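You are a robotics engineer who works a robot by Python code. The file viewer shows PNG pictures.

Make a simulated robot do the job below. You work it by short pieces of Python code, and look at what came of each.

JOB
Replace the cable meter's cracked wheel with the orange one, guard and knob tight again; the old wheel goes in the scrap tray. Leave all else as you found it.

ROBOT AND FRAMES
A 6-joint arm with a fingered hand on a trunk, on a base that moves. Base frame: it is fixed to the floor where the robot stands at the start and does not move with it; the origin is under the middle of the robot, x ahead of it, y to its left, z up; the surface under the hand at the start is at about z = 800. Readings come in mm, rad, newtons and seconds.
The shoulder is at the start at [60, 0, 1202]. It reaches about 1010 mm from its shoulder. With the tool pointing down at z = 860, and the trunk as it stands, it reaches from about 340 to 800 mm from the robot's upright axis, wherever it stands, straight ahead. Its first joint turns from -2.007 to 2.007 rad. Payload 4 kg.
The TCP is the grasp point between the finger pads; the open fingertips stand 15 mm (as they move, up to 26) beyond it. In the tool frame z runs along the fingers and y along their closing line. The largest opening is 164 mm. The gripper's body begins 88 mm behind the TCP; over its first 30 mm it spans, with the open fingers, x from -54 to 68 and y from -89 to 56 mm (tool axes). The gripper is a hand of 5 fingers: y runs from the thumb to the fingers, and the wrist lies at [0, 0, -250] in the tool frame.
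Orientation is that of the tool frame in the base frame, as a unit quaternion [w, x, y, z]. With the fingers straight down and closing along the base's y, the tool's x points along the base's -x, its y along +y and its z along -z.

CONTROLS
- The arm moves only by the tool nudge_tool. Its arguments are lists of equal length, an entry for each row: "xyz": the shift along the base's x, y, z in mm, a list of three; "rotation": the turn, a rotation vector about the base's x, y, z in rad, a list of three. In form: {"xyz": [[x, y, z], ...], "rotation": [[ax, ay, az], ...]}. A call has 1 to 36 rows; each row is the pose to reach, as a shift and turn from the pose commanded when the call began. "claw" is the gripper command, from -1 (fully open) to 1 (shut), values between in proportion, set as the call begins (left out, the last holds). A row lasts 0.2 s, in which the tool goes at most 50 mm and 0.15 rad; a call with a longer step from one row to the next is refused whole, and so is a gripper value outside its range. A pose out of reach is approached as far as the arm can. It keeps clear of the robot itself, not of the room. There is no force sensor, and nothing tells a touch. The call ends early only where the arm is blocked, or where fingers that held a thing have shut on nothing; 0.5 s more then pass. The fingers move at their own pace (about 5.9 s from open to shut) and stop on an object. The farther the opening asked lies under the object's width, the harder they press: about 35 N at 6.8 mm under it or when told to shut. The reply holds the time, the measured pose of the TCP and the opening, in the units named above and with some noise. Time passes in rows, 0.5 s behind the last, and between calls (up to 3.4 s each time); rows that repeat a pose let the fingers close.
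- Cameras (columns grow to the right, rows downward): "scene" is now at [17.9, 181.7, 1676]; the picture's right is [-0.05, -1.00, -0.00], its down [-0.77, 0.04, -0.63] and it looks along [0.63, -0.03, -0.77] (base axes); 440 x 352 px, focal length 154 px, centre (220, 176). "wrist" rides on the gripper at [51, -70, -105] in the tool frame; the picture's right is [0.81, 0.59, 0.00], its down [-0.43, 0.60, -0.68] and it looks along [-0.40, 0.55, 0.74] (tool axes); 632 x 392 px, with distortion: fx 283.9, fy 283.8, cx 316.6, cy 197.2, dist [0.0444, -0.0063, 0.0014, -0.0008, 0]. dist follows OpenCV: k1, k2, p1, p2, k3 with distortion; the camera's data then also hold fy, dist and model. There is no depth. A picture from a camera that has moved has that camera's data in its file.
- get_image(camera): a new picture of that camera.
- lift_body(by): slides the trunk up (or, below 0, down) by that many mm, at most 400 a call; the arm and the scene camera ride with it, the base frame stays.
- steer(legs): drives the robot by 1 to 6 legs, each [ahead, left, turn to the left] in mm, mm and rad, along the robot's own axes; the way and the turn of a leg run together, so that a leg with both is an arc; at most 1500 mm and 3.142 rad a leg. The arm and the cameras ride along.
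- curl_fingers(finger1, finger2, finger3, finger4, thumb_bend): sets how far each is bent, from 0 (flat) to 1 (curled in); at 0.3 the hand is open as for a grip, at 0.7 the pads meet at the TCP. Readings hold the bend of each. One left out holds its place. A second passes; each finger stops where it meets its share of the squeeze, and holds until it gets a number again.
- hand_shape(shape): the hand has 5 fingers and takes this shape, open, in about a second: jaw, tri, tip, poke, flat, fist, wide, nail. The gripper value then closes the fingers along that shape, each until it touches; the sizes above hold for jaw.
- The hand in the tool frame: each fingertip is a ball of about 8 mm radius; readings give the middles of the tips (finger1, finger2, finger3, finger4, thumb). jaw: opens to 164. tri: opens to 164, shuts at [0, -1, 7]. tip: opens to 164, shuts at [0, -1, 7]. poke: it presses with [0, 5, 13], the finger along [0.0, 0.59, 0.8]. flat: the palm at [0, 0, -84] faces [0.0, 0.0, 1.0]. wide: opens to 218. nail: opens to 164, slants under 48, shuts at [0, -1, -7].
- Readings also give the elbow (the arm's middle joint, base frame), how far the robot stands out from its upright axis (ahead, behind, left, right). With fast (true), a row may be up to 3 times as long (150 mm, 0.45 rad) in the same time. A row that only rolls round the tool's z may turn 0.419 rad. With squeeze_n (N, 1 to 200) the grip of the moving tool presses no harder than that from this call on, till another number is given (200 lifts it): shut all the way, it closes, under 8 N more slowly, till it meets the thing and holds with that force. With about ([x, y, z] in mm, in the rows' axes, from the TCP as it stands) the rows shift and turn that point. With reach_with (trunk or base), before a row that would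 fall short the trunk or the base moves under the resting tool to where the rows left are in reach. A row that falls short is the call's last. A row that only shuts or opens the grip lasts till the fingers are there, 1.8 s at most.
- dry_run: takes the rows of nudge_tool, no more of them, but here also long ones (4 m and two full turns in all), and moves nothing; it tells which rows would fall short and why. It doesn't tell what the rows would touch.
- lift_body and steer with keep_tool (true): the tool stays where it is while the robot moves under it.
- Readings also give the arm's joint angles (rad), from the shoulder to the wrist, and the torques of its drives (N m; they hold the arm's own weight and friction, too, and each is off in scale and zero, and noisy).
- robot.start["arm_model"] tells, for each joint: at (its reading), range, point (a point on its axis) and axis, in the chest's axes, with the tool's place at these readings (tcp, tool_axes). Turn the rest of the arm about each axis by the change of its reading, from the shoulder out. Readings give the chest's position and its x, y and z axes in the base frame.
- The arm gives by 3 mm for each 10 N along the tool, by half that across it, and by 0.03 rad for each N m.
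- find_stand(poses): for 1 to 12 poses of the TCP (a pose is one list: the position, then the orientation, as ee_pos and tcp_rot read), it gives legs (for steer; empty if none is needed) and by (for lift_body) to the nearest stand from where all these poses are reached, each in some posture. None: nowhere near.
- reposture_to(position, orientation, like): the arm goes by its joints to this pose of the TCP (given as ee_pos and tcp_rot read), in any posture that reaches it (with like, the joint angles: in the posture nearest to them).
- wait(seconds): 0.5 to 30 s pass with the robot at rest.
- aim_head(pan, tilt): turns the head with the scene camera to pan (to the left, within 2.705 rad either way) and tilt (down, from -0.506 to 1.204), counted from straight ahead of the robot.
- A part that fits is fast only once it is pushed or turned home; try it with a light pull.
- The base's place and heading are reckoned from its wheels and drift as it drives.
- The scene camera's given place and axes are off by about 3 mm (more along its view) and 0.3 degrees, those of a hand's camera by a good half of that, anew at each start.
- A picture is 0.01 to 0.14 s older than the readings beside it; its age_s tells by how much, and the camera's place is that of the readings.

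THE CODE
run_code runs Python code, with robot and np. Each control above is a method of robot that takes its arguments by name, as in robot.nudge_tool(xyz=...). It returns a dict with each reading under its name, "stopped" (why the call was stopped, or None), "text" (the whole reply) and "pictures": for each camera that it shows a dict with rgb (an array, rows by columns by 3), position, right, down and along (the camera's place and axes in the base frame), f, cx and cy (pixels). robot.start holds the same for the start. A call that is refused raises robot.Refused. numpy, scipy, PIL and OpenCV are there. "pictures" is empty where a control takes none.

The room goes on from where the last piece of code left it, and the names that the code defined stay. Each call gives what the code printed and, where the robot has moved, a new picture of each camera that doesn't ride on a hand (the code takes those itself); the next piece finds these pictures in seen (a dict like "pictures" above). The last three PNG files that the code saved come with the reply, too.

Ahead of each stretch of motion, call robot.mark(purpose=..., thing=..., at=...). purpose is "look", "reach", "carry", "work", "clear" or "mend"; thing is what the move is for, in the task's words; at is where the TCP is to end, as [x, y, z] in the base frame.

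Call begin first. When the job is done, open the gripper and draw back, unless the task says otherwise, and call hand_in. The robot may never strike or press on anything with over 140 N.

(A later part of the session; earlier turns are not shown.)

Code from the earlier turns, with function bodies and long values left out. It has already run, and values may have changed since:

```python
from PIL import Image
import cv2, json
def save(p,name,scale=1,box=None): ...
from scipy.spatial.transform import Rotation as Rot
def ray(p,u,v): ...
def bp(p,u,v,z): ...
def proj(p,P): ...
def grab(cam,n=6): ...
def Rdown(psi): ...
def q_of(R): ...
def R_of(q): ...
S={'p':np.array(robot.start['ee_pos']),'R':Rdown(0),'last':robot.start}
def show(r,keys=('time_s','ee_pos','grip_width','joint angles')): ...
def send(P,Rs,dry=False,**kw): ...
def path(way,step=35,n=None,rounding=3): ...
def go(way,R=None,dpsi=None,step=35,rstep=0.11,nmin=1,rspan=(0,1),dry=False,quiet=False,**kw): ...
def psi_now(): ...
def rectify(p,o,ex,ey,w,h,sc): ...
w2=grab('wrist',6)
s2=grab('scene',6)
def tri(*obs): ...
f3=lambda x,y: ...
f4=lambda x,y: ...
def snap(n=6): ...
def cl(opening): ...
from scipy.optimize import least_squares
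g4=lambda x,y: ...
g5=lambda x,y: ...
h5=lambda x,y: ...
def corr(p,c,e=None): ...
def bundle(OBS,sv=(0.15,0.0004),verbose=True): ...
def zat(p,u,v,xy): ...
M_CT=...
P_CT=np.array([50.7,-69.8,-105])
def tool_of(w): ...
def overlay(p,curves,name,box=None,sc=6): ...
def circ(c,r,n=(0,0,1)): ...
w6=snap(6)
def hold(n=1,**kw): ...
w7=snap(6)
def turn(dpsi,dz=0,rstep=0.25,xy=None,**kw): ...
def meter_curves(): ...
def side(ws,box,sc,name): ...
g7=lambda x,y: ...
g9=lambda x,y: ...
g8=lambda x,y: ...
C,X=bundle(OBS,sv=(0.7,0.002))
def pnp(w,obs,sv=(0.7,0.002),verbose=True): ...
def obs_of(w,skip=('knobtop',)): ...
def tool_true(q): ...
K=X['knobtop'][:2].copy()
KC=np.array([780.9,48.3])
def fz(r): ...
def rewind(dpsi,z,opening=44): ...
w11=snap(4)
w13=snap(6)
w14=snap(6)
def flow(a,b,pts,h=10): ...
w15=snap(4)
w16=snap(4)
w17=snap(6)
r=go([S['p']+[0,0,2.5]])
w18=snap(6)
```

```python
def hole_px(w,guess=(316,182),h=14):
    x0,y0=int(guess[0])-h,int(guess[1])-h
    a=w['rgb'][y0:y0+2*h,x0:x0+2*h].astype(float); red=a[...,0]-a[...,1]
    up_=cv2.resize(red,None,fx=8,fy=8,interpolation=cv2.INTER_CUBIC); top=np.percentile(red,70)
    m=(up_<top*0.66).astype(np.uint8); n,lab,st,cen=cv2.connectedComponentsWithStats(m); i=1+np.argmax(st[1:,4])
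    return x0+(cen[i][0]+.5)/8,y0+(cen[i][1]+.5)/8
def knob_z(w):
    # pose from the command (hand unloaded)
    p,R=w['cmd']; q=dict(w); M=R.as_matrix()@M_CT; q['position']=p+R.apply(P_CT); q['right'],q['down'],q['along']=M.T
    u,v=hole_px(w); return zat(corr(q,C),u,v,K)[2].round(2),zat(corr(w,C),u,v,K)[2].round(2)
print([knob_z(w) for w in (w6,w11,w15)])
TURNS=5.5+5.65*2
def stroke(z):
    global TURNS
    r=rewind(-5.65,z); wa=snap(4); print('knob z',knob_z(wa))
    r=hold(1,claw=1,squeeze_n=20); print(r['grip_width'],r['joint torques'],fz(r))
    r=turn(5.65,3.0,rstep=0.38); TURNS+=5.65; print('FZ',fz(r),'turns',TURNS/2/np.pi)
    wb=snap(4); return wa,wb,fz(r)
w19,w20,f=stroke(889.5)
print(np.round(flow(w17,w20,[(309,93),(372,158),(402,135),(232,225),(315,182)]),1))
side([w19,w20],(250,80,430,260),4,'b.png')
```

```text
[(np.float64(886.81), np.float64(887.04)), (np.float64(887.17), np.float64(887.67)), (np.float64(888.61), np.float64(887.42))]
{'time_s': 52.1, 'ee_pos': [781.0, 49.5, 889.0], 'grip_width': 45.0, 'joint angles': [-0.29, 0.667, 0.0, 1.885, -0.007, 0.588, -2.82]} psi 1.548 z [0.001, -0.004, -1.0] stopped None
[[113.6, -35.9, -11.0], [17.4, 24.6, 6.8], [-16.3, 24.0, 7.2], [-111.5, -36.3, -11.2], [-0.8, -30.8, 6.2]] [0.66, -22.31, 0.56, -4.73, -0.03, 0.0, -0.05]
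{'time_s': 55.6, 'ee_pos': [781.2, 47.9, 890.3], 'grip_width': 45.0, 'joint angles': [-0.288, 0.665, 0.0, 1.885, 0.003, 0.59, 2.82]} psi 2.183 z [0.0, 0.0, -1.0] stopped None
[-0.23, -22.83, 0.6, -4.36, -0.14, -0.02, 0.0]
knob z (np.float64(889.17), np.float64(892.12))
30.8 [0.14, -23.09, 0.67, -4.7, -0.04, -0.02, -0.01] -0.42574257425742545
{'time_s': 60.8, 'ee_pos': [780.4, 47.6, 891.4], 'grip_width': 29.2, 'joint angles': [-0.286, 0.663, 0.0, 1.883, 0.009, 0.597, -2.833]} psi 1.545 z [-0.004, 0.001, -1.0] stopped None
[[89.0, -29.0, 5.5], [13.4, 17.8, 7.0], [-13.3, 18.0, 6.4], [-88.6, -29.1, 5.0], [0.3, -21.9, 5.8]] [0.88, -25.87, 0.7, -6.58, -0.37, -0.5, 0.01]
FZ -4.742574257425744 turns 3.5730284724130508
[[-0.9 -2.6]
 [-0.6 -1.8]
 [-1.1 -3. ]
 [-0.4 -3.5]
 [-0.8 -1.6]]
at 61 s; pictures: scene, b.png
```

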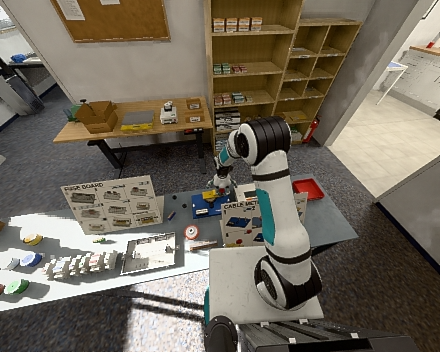

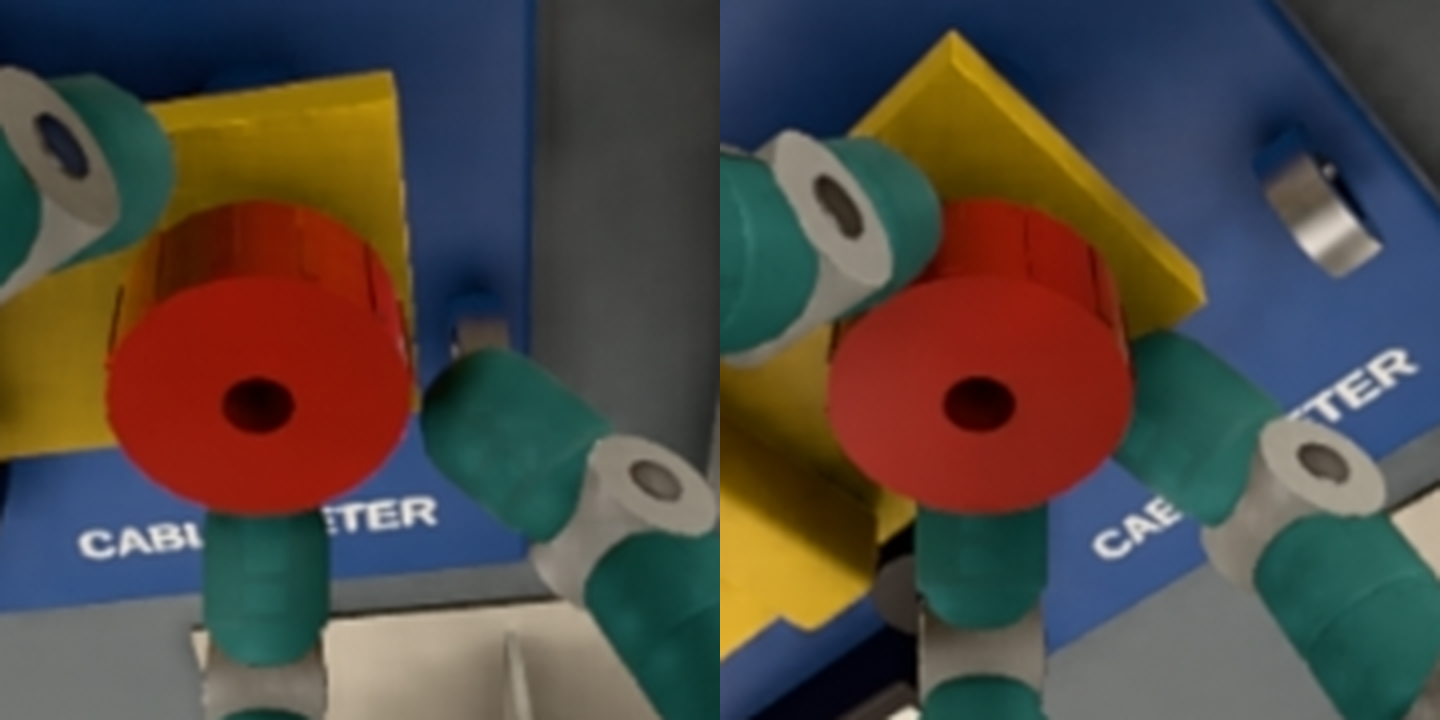

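```python
def rewind(dpsi,z,opening=44):
    p=np.r_[KC,z]
    r=send([S['p'],p],[np.zeros(3)]*2,claw=cl(opening))
    assert r['grip_width']>opening-3
    n=int(np.ceil(abs(dpsi)/0.41))
    r=send([p]*n,[np.array([0,0,dpsi*(i+1)/n]) for i in range(n)]); print('open',r['ee_pos'],r['joint torques'])
    return r
z=890.3
for i in range(3):
    wa,wb,f=stroke(z); z+=0.9
    print(np.round(hole_px(wa),1),np.round(hole_px(wb),1),np.round(flow(w17,wb,[(309,93),(402,135),(232,225)]),1).tolist())
    if f>-3.2 or S['last']['stopped']: break
side([wa,wb],(250,80,430,260),4,'b.png')
```

```text
open [780.9, 48.7, 891.2] [-0.07, -22.81, 0.59, -4.77, -0.15, 0.12, 0.04]
knob z (np.float64(889.9), np.float64(892.23))
31.4 [0.7, -23.1, 0.66, -5.21, -0.26, -0.3, 0.04] 0.24752475247524466
{'time_s': 71.1, 'ee_pos': [781.3, 49.8, 893.9], 'grip_width': 31.2, 'joint angles': [-0.288, 0.66, 0.0, 1.883, 0.007, 0.6, -2.834]} psi 1.551 z [-0.006, 0.0, -1.0] stopped None
[[100.0, -32.2, 0.1], [12.7, 17.8, 5.7], [-12.1, 17.7, 5.1], [-88.3, -29.2, 5.1], [-0.5, -22.6, 6.2]] [0.69, -22.79, 0.62, -5.25, -0.26, -0.32, 0.03]
FZ 0.9108910891089126 turns 4.47225390088226
[316.1 181.2] [316.6 180.3] [[0.4, -4.6], [-1.0, -4.7], [-1.4, -7.3]]
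at 71 s; pictures: scene, b.png
```

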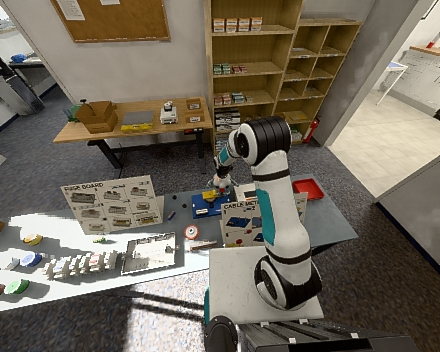

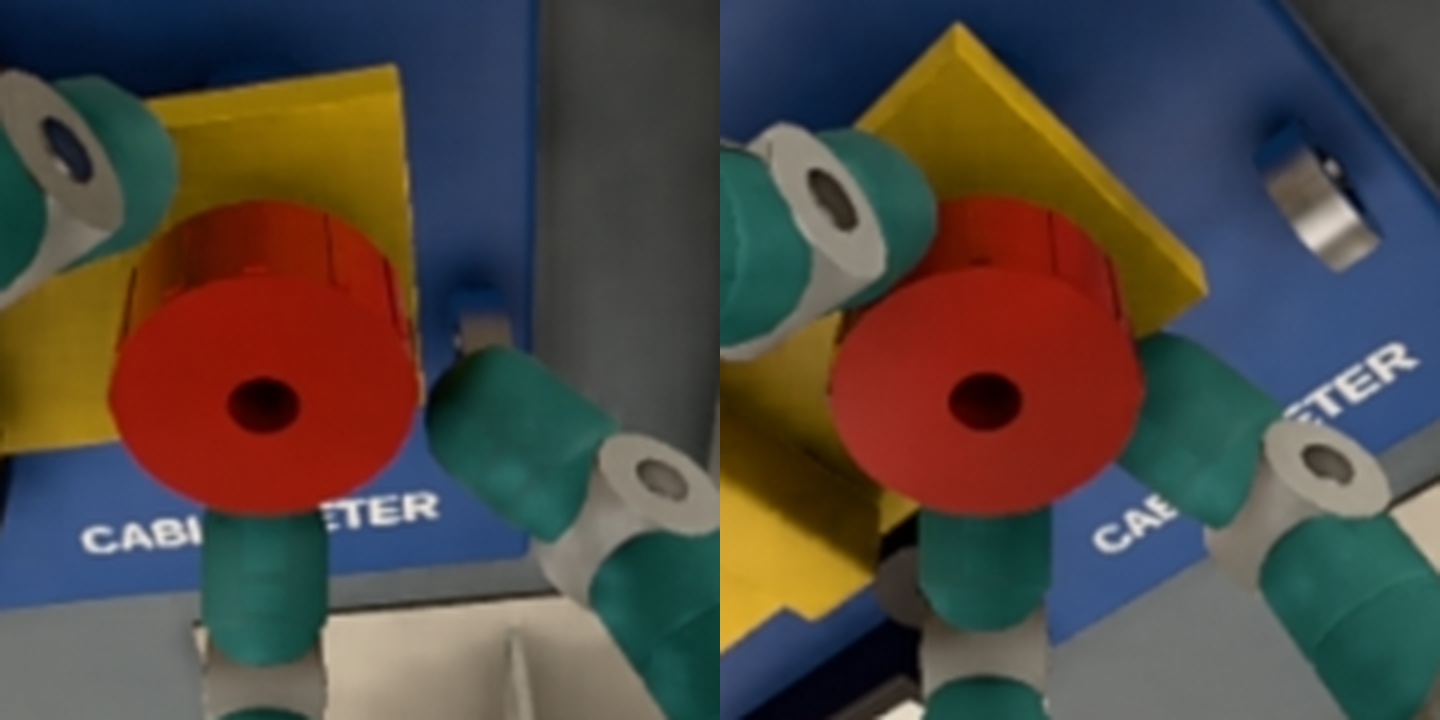

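```python
robot.mark(purpose='carry',thing='knob',at=[770,290,821])
r=go([S['p']+[0,0,5]],step=2.5); print(r['joint torques'],fz(r))
if fz(r)>-5:
    r=go([S['p']+[0,0,32]],step=7); print(r['joint torques'],fz(r))
w21=snap(8); save(w21,'a.png',2); side([wb,w21],(250,80,430,260),4,'b.png')
```

```text
{'time_s': 71.9, 'ee_pos': [779.9, 49.1, 898.6], 'grip_width': 31.2, 'joint angles': [-0.288, 0.649, 0.0, 1.883, 0.009, 0.611, -2.834]} psi 1.551 z [-0.006, 0.003, -1.0] stopped None
[1.28, -23.13, 0.67, -5.67, -0.18, -0.44, -0.06] 0.5346534653465367
{'time_s': 73.3, 'ee_pos': [780.7, 48.1, 930.1], 'grip_width': 31.1, 'joint angles': [-0.288, 0.579, 0.0, 1.894, 0.007, 0.668, -2.833]} psi 1.551 z [-0.004, 0.001, -1.0] stopped None
[0.37, -21.28, 0.59, -5.25, -0.06, 0.05, -0.01] 2.985148514851483
at 73 s; pictures: scene, a.png, b.png
```

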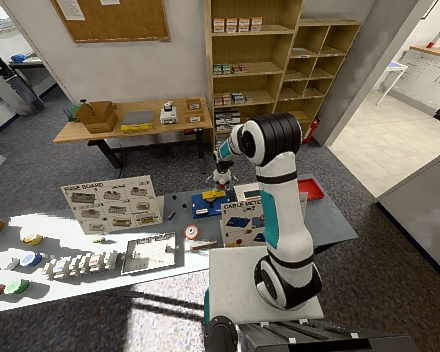

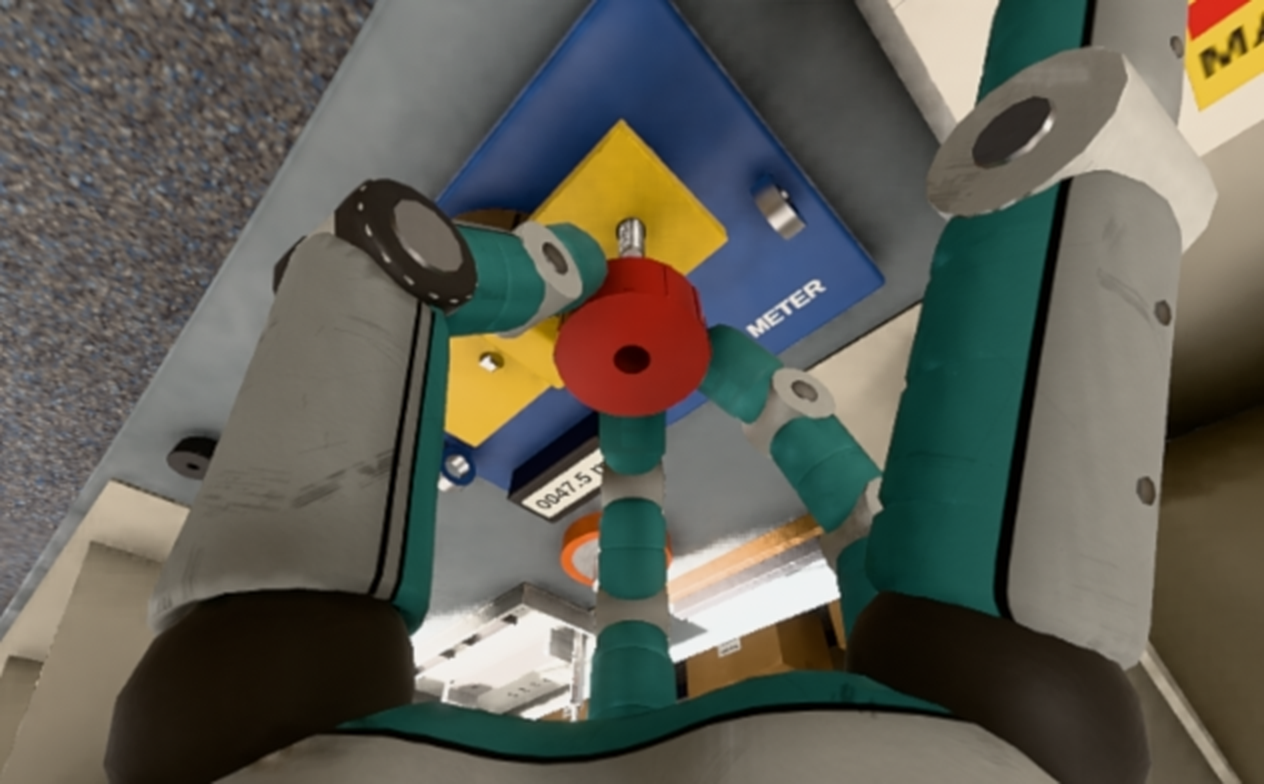

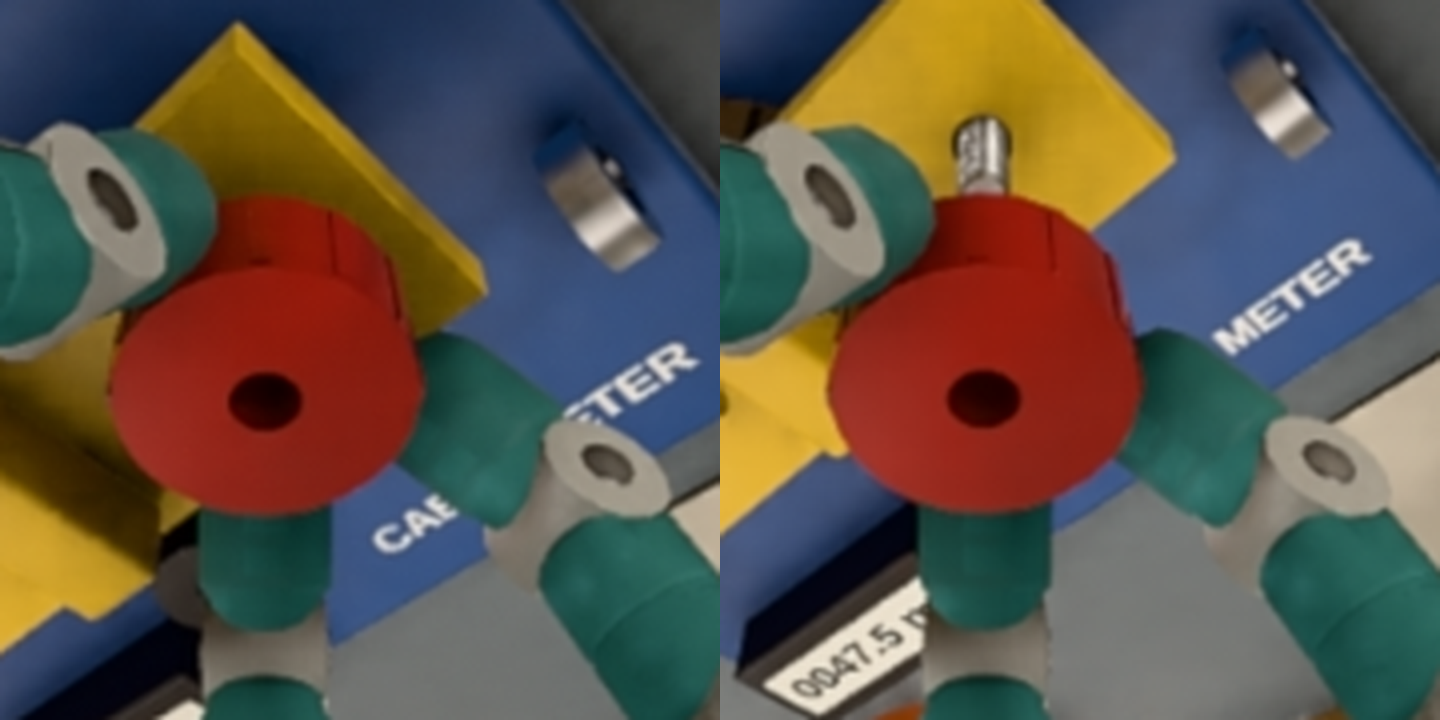

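```python
s5=grab('scene',10)
def topmap(p,z,x1=900,y1=520,w=620,h=500,sc=2,name='a.png',grid=50,curves=()):
    im=rectify(p,[x1,y1,z],[0,-1,0],[-1,0,0],w,h,sc).copy(); o=im.copy()
    for x in np.arange(np.floor(x1/grid)*grid,x1-h,-grid):
        v=int(round((x1-x)*sc)); cv2.line(o,(0,v),(im.shape[1],v),(0,255,0),1); cv2.putText(im,'%d'%x,(2,v-2),0,0.45,(0,255,0),1); cv2.putText(o,'%d'%x,(2,v-2),0,0.45,(0,255,0),1)
    for y in np.arange(np.floor(y1/grid)*grid,y1-w,-grid):
        u=int(round((y1-y)*sc)); cv2.line(o,(u,0),(u,im.shape[0]),(0,255,0),1); cv2.putText(im,'%d'%y,(u+2,12),0,0.45,(0,255,0),1); cv2.putText(o,'%d'%y,(u+2,12),0,0.45,(0,255,0),1)
    im=cv2.addWeighted(im,0.75,o,0.25,0)
    for c in curves:
        c=np.array(c); m=np.stack([(y1-c[:,1])*sc,(x1-c[:,0])*sc],1); cv2.polylines(im,[(m*16).round().astype(np.int32)],False,(255,0,255),1,cv2.LINE_AA,4)
    Image.fromarray(im).save(name)
topmap(s5,806); topmap(s2,806,name='b.png')
```

```text
at 73 s; pictures: a.png, b.png
```

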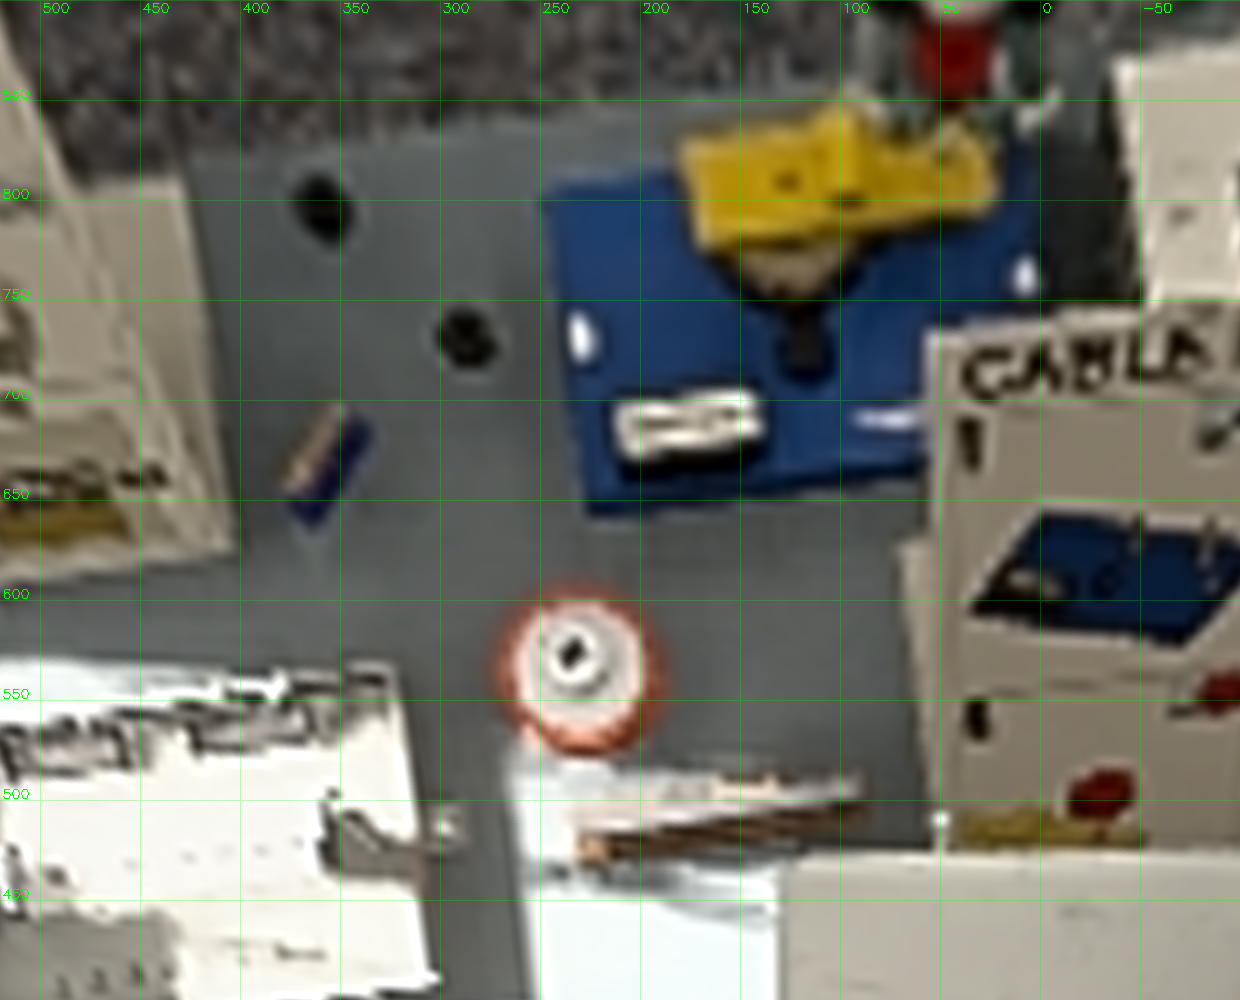

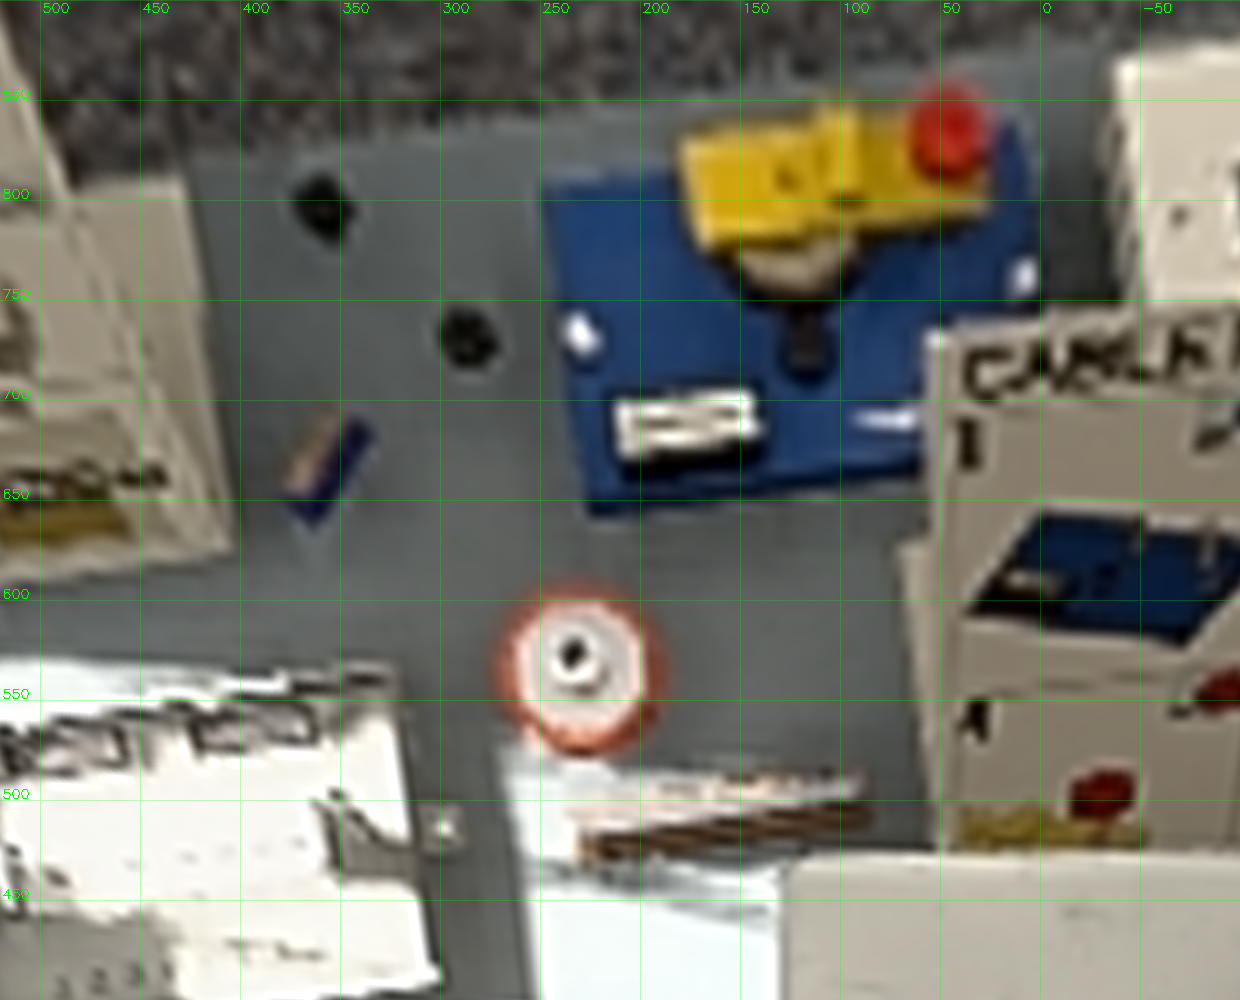

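```python
from scipy.ndimage import map_coordinates, gaussian_filter
def cam_tool(w):
    q=dict(w); q['position']=P_CT.copy(); q['right'],q['down'],q['along']=M_CT.T; return corr(q,C)
def find_edges(img,m,nrm,rng,minstr=6):
    s=np.arange(-rng,rng+1e-6,0.1)
    P=m[:,None,:]+s[None,:,None]*nrm[:,None,:]
    g=0
    for k in range(img.shape[2]):
        a=map_coordinates(img[...,k],[P[...,1]-.5+0.6*nrm[:,None,1],P[...,0]-.5+0.6*nrm[:,None,0]],order=3,mode='nearest')
        b=map_coordinates(img[...,k],[P[...,1]-.5-0.6*nrm[:,None,1],P[...,0]-.5-0.6*nrm[:,None,0]],order=3,mode='nearest')
        g=g+(a-b)**2
    g=np.sqrt(g); i=g.argmax(1); st=g.max(1)
    ok=(st>minstr)&(i>0)&(i<len(s)-1)&(m[:,0]>2)&(m[:,1]>2)&(m[:,0]<img.shape[1]-2)&(m[:,1]<img.shape[0]-2)
    return P[np.arange(len(m)),i],ok
def edgefit(w,model,x0,prior=None,rngs=(3,2,1.5,1.2),minstr=6,name=None,box=None,sc=6,mask=None):
    """model(x)-> list of pixel polylines"""
    img=gaussian_filter(w['rgb'].astype(float),(0.5,0.5,0)); x=np.array(x0,float)
    for rng in rngs:
        cs=model(x); m=np.concatenate(cs); t=np.concatenate([np.gradient(c,axis=0) for c in cs]); t/=np.linalg.norm(t,axis=1)[:,None]
        nrm=np.stack([-t[:,1],t[:,0]],1); e,ok=find_edges(img,m,nrm,rng,minstr)
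        if mask is not None: ok&=~mask[np.clip(m[:,1].astype(int),0,391),np.clip(m[:,0].astype(int),0,631)]
        def f(x):
            r=((np.concatenate(model(x))-e)*nrm).sum(1)[ok]/0.4
            r=np.sign(r)*np.sqrt(np.log1p(r*r))
            return np.r_[r,prior(x)] if prior else r
        s=least_squares(f,x,x_scale='jac'); x=s.x
    sd=np.sqrt(np.diag(np.linalg.pinv(s.jac.T@s.jac)))
    rr=((np.concatenate(model(x))-e)*nrm).sum(1)[ok]
    if name:
        box=box or (0,0,632,392)
        im=np.array(Image.fromarray(w['rgb']).crop(box).resize(((box[2]-box[0])*sc,(box[3]-box[1])*sc),Image.LANCZOS))
        for c in model(x): cv2.polylines(im,[((c-box[:2])*sc*16).round().astype(np.int32)],False,(0,255,0),1,cv2.LINE_AA,4)
        for p_ in e[ok]: cv2.circle(im,tuple(((p_-box[:2])*sc).round().astype(int).tolist()),1,(255,255,255),-1)
        Image.fromarray(im).save(name)
    return x,sd,(int(ok.sum()),round(float(np.median(abs(rr))),2))
def arc(r,z,a0,a1,n=None):
    t=np.deg2rad(np.linspace(a0,a1,n or max(4,int(abs(a1-a0)/8)))); return np.stack([r*np.cos(t),r*np.sin(t),0*t+z],1)
def knob_in_hand(w,name=None,x0=(0,0,0,0,0),R0=18.1,h=20,freeR=False,top=((-60,230),),bot=((-60,15),)):
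    q=cam_tool(w)
    def model(x):
        Rk=Rot.from_rotvec([x[3],x[4],0]); r=x[5] if freeR else R0; hh=x[6] if freeR else h
        cs=[arc(r,0,*a) for a in top]+[arc(r,hh,*a) for a in bot]+[arc(4.15,0,0,360,16)]
        return [proj(q,Rk.apply(c)+x[:3]) for c in cs]
    if freeR: return edgefit(w,model,list(x0)+[R0,h],prior=lambda x:[x[3]/0.002,x[4]/0.002,(x[2]-x0[2])/0.1],name=name,box=(260,115,380,225),sc=7)
    return edgefit(w,model,x0,name=name,box=(260,115,380,225),sc=7)
np.set_printoptions(precision=3)
print(knob_in_hand(w6,'a.png',freeR=True,x0=(0,0,0.3,0,0)))
for w in (w6,w7,w13,w17,wa,wb,w21): print(knob_in_hand(w,'b.png'))
```

```text
(array([ 0.906,  1.286,  0.289,  0.   ,  0.   , 18.301, 16.209]), array([0.072, 0.094, 0.1  , 0.002, 0.002, 0.055, 0.253]), (57, 0.21))
(array([ 1.606,  0.317, -1.209,  0.01 ,  0.   ]), array([0.124, 0.173, 0.264, 0.008, 0.007]), (53, 0.23))
(array([ 1.979,  0.041, -2.8  ,  0.01 ,  0.009]), array([0.127, 0.184, 0.272, 0.009, 0.008]), (52, 0.25))
(array([ 0.682, -0.235, -2.186,  0.011,  0.002]), array([0.144, 0.218, 0.313, 0.008, 0.008]), (51, 0.16))
(array([ 0.642, -0.067, -2.297,  0.012, -0.001]), array([0.182, 0.283, 0.394, 0.009, 0.008]), (52, 0.17))
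(array([ 0.488,  0.348, -0.755,  0.004, -0.007]), array([0.228, 0.316, 0.462, 0.01 , 0.01 ]), (46, 0.24))
(array([ 1.822, -1.091, -2.461, -0.004, -0.032]), array([0.177, 0.274, 0.39 , 0.009, 0.009]), (52, 0.19))
(array([ 1.796, -1.307, -2.195, -0.001, -0.037]), array([0.203, 0.289, 0.428, 0.01 , 0.009]), (49, 0.22))
at 73 s; pictures: a.png, b.png
```

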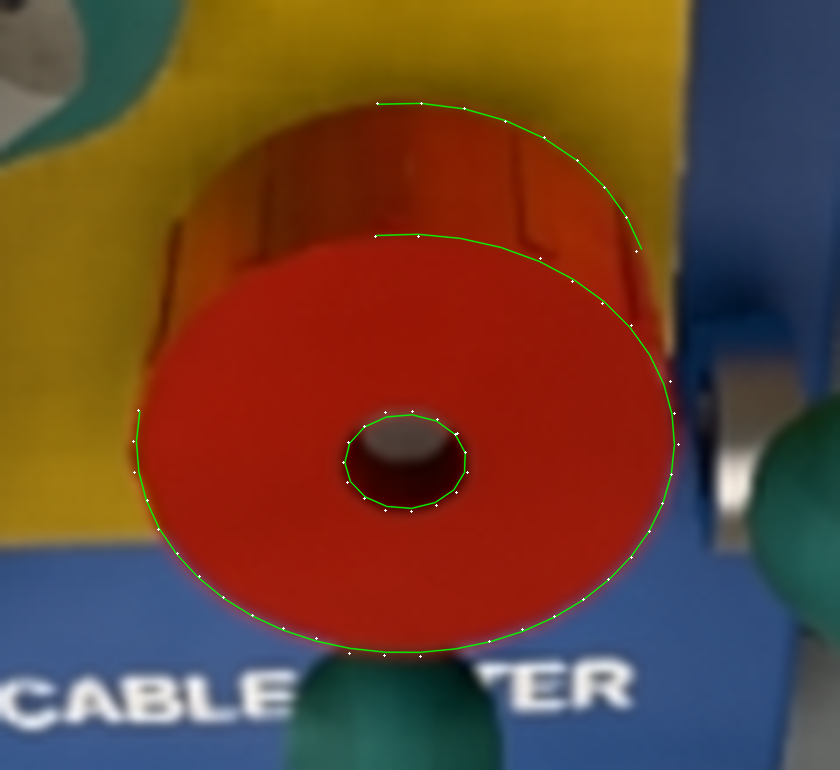

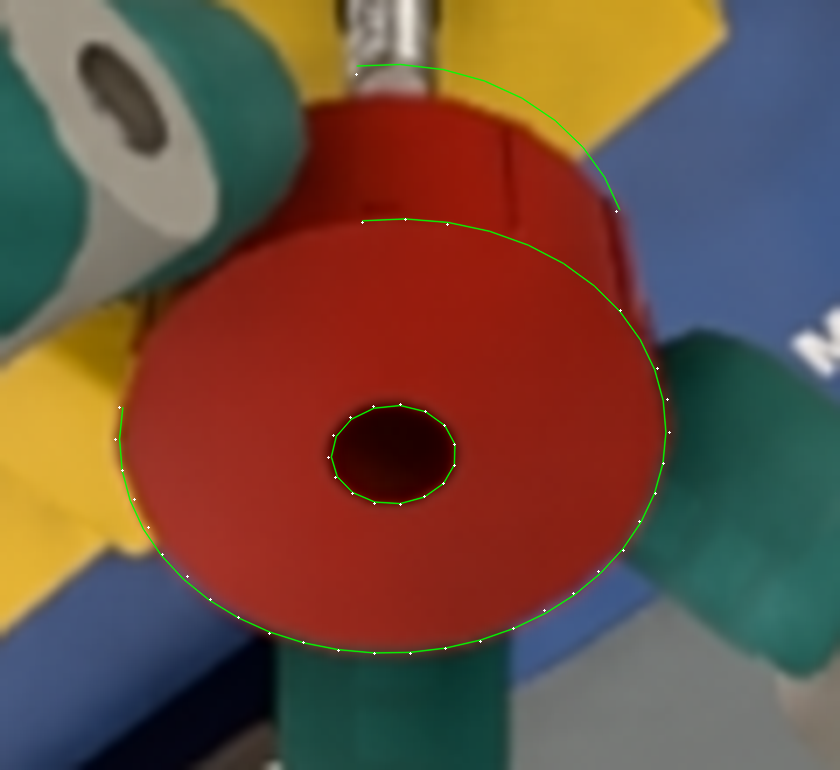

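```python
for w in (w6,w7,wa,w21): print(knob_in_hand(w,None,R0=18.3,h=16.2)[0])
robot.mark(purpose='carry',thing='knob',at=[650,285,820])
r=go([[745,170,935],[650,285,915],[650,285,880]],dpsi=-1.52-psi_now(),rstep=0.112); print(r['joint torques'],r['fingertips'])
w22=snap(8); save(w22,'a.png',2); topmap(corr(w22,C),803,x1=800,y1=450,w=400,h=350,sc=3,name='b.png')
print(knob_in_hand(w22,None,R0=18.3,h=16.2)[0])
```

```text
[ 1.008  1.166  0.062  0.007 -0.002]
[ 0.934  1.684 -0.476 -0.001 -0.008]
[ 0.186  0.792 -0.066  0.009 -0.003]
[ 1.175 -0.39  -0.849 -0.002 -0.038]
{'time_s': 79.3, 'ee_pos': [650.3, 285.9, 880.4], 'grip_width': 30.7, 'joint angles': [-0.819, 0.712, 0.0, 1.822, 0.002, 0.609, 0.773]} psi -1.523 z [-0.006, -0.003, -1.0] stopped None
[0.05, -23.44, 0.59, -4.57, -0.06, -0.03, -0.02] [[100.0, -32.2, 0.1], [12.8, 18.3, 5.7], [-13.7, 17.2, 6.2], [-88.3, -29.2, 5.1], [-0.1, -24.0, 6.4]]
[ 0.708 -0.571 -0.698 -0.008 -0.005]
at 79 s; pictures: scene, a.png, b.png
```

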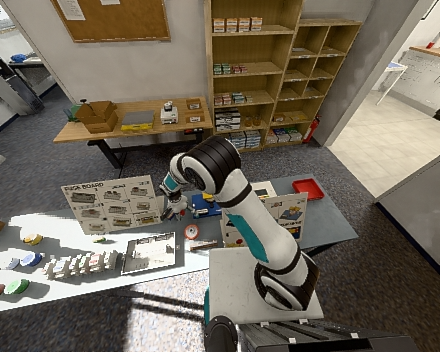

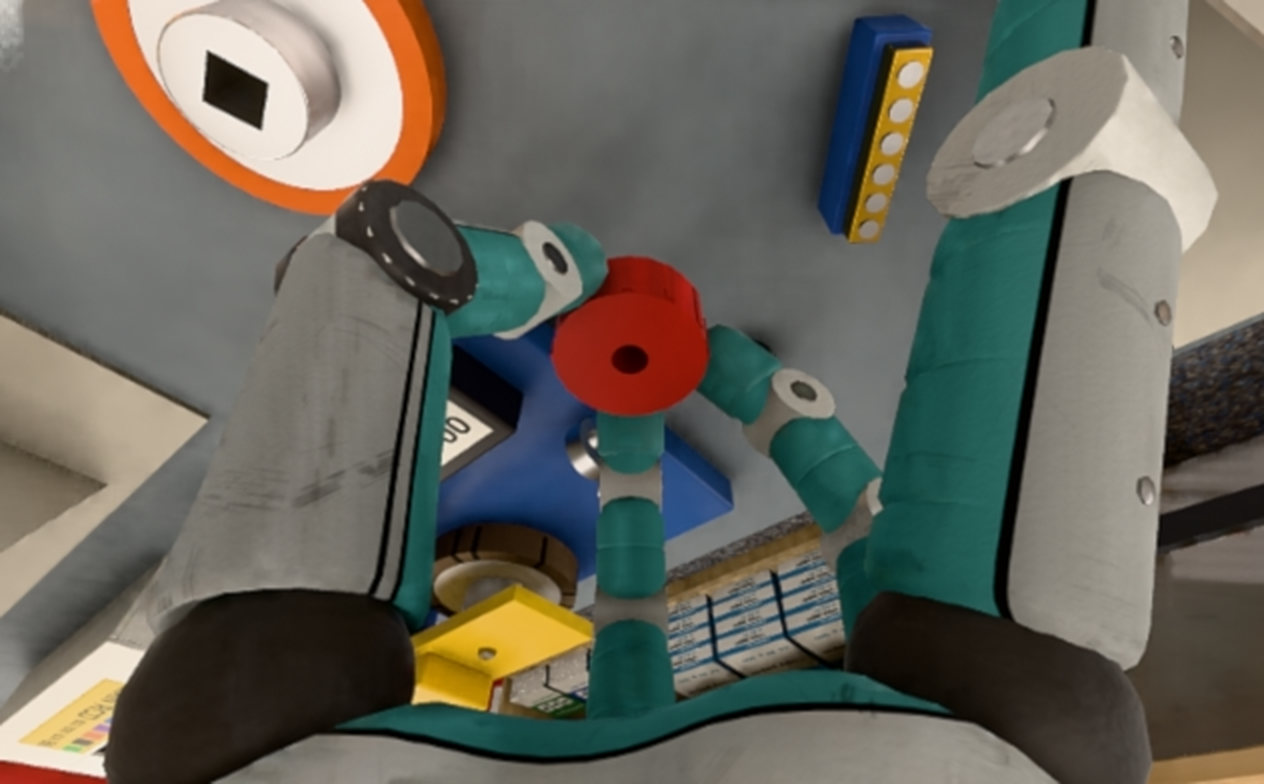

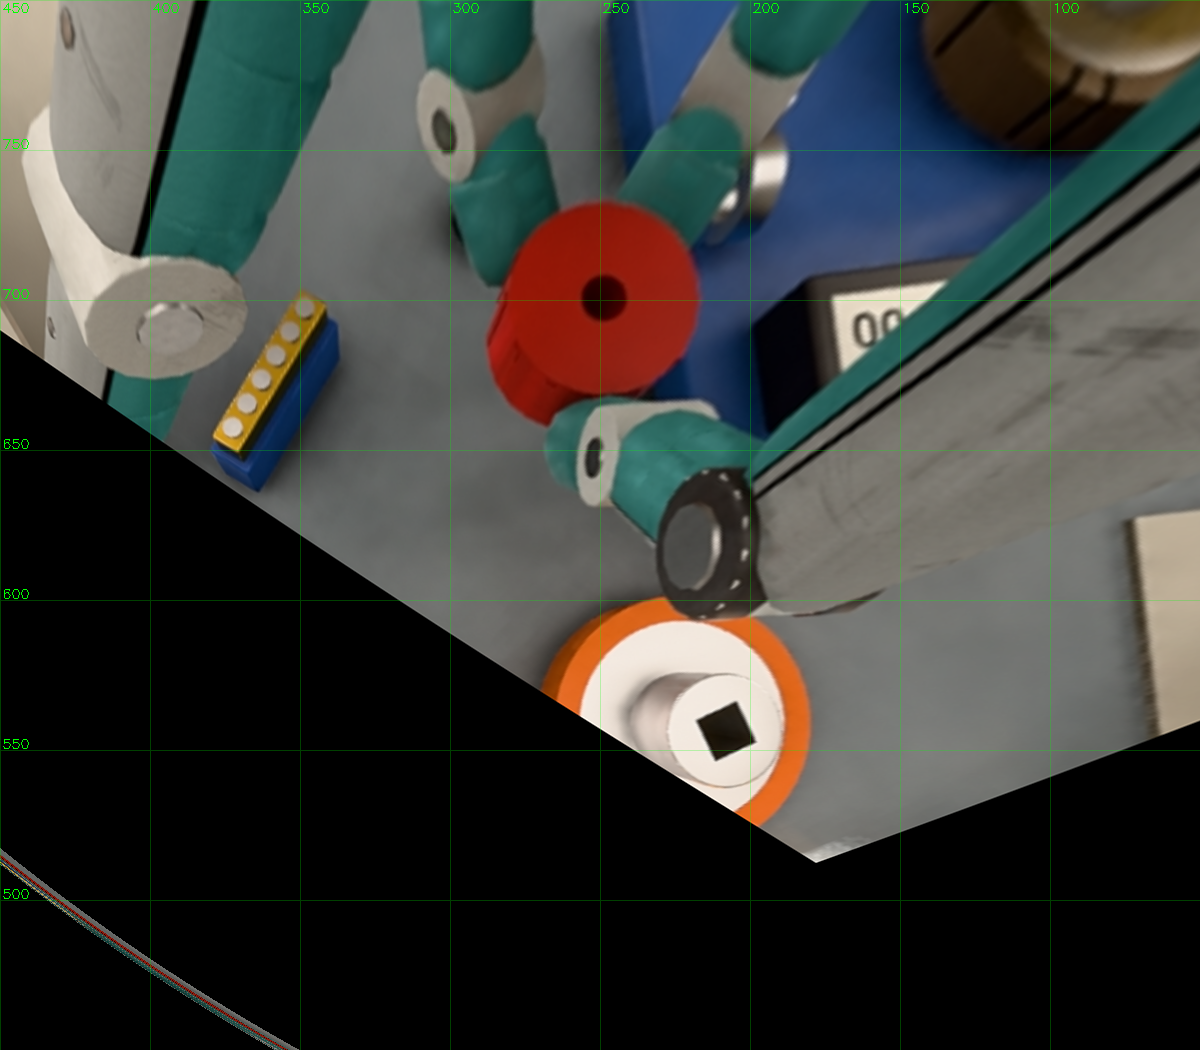

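```python
r=go([[644,285,850],[644,285,823]],step=14); print(r['joint torques'])
w23=snap(6); print(knob_in_hand(w23,None,R0=18.3,h=16.2)[0])
r=go([[644,285,818.5]],step=3); print(r['joint torques'],r['fingertips'])
w24=snap(6); print(knob_in_hand(w24,None,R0=18.3,h=16.2)[0])
save(w23,'a.png',2); save(w24,'b.png',2)
```

```text
{'time_s': 80.7, 'ee_pos': [645.3, 284.1, 823.7], 'grip_width': 30.7, 'joint angles': [-0.824, 0.836, 0.0, 1.798, 0.003, 0.511, 0.778]} psi -1.520 z [-0.003, -0.003, -1.0] stopped None
[-0.06, -24.19, 0.5, -3.83, -0.02, -0.05, 0.01]
[ 0.967 -0.995 -1.367 -0.006  0.008]
{'time_s': 81.3, 'ee_pos': [644.8, 284.2, 819.1], 'grip_width': 30.7, 'joint angles': [-0.826, 0.845, 0.0, 1.796, 0.003, 0.504, 0.778]} psi -1.520 z [-0.003, -0.003, -1.0] stopped None
[0.07, -24.52, 0.64, -4.14, -0.02, 0.0, -0.04] [[100.0, -32.2, 0.1], [12.8, 18.3, 5.7], [-13.7, 17.2, 6.2], [-88.3, -29.2, 5.1], [-0.1, -24.0, 6.4]]
[ 0.913 -0.943 -1.282 -0.012  0.01 ]
at 81 s; pictures: scene, a.png, b.png
```

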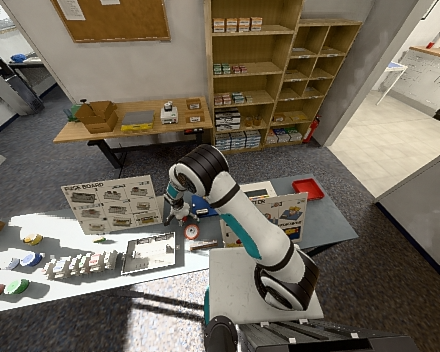

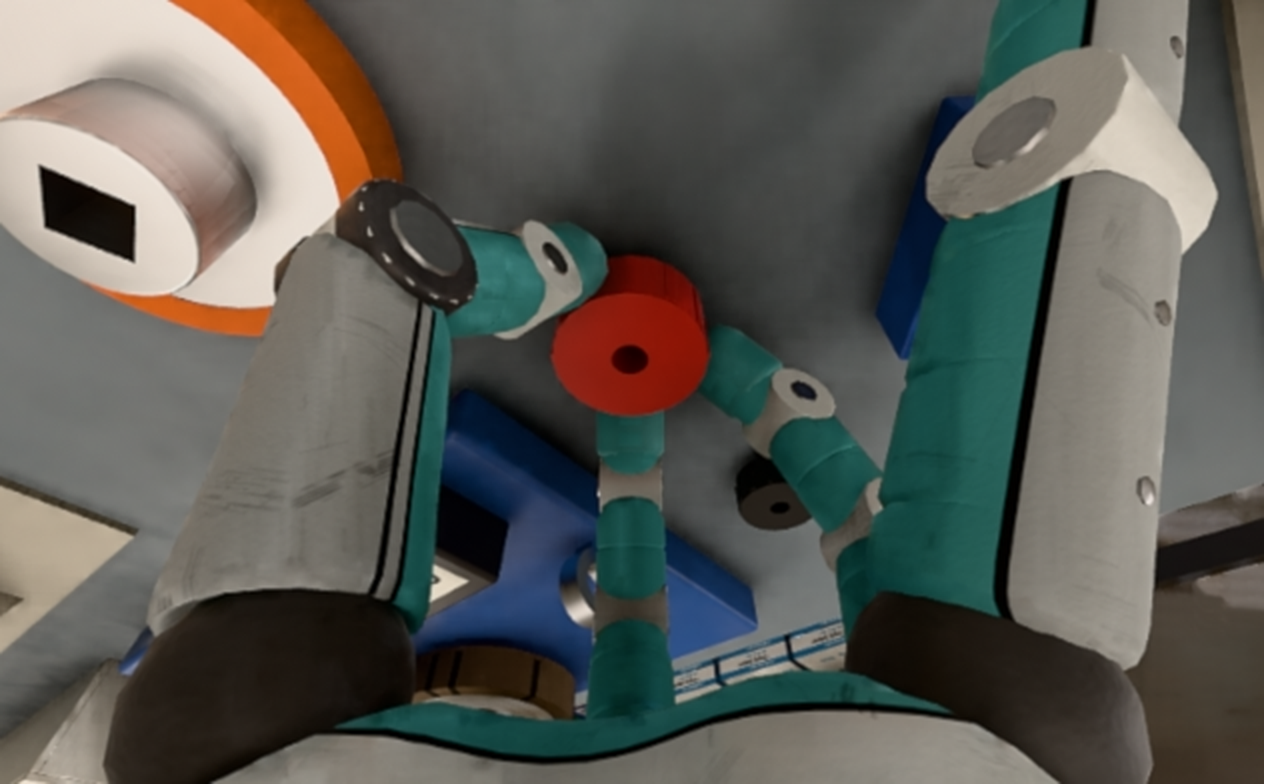

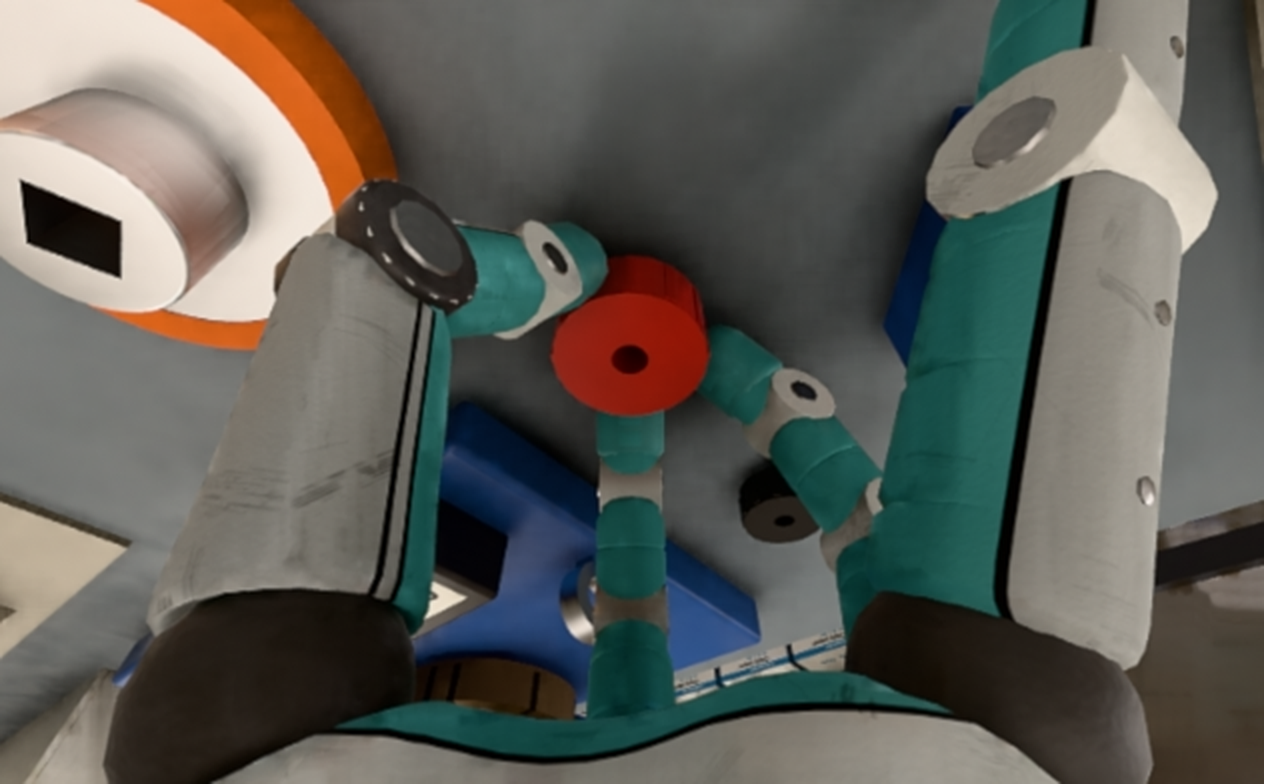

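```python
r=go([[644,285,815]],step=2); print(r['joint torques'],r['fingertips'])
w25=snap(6); print(knob_in_hand(w25,None,R0=18.3,h=16.2)[0])
print(np.round(flow(w24,w25,[(60,138),(60,111),(392,260),(315,180),(65,270)]),1).tolist(),np.round(flow(w23,w24,[(67,131),(67,103),(390,254),(315,180),(68,266)]),1).tolist())
```

```text
{'time_s': 82.0, 'ee_pos': [644.5, 284.9, 817.2], 'grip_width': 30.7, 'joint angles': [-0.826, 0.852, 0.0, 1.791, 0.003, 0.501, 0.78]} psi -1.520 z [-0.003, -0.003, -1.0] stopped None
[0.48, -22.69, 0.74, -3.46, 0.1, -0.06, -0.07] [[100.0, -32.2, 0.1], [12.8, 18.3, 5.7], [-13.7, 17.2, 6.2], [-88.3, -29.2, 5.1], [-0.1, -24.0, 6.4]]
[ 0.923 -0.881 -1.46  -0.01   0.007]
[[-4.4, 4.6], [-4.8, 4.4], [-0.6, 3.0], [0.2, 0.4], [-2.3, 2.7]] [[-6.8, 8.0], [-7.0, 7.8], [2.6, 6.4], [-0.0, 0.0], [-3.3, 5.9]]
at 82 s; pictures: scene
```

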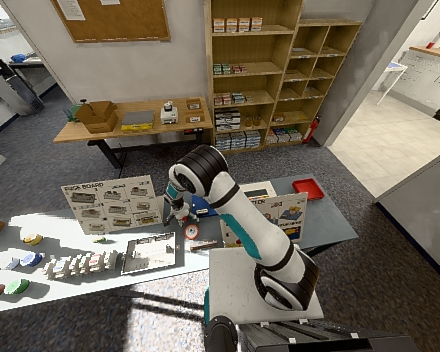

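```python
s6=grab('scene',10)
topmap(s6,803,x1=1000,y1=-100,w=620,h=550,name='a.png'); topmap(corr(w2,C),803,x1=1000,y1=-100,w=620,h=400,name='b.png')
q=corr(w2,C)
for n,(x,y),z in [('coverBR',(631,479),849),('coverFR',(607,680),849),('coverFRb',(605,696),800),('trayBL',(826,533),830),('trayFL',(840,738),830),('trayBLb',(815,556),800),('foot',(665,769),802)]:
    print(n,bp(q,632-x/2,392-y/2,z))
```

```text
coverBR [ 870.545 -281.631  849.   ]
coverFR [ 710.891 -305.532  849.   ]
coverFRb [ 712.757 -301.772  800.   ]
trayBL [ 871.37  -451.033  830.   ]
trayFL [ 721.231 -462.18   830.   ]
trayBLb [ 864.664 -449.079  800.   ]
foot [ 679.746 -354.084  802.   ]
at 82 s; pictures: a.png, b.png
```

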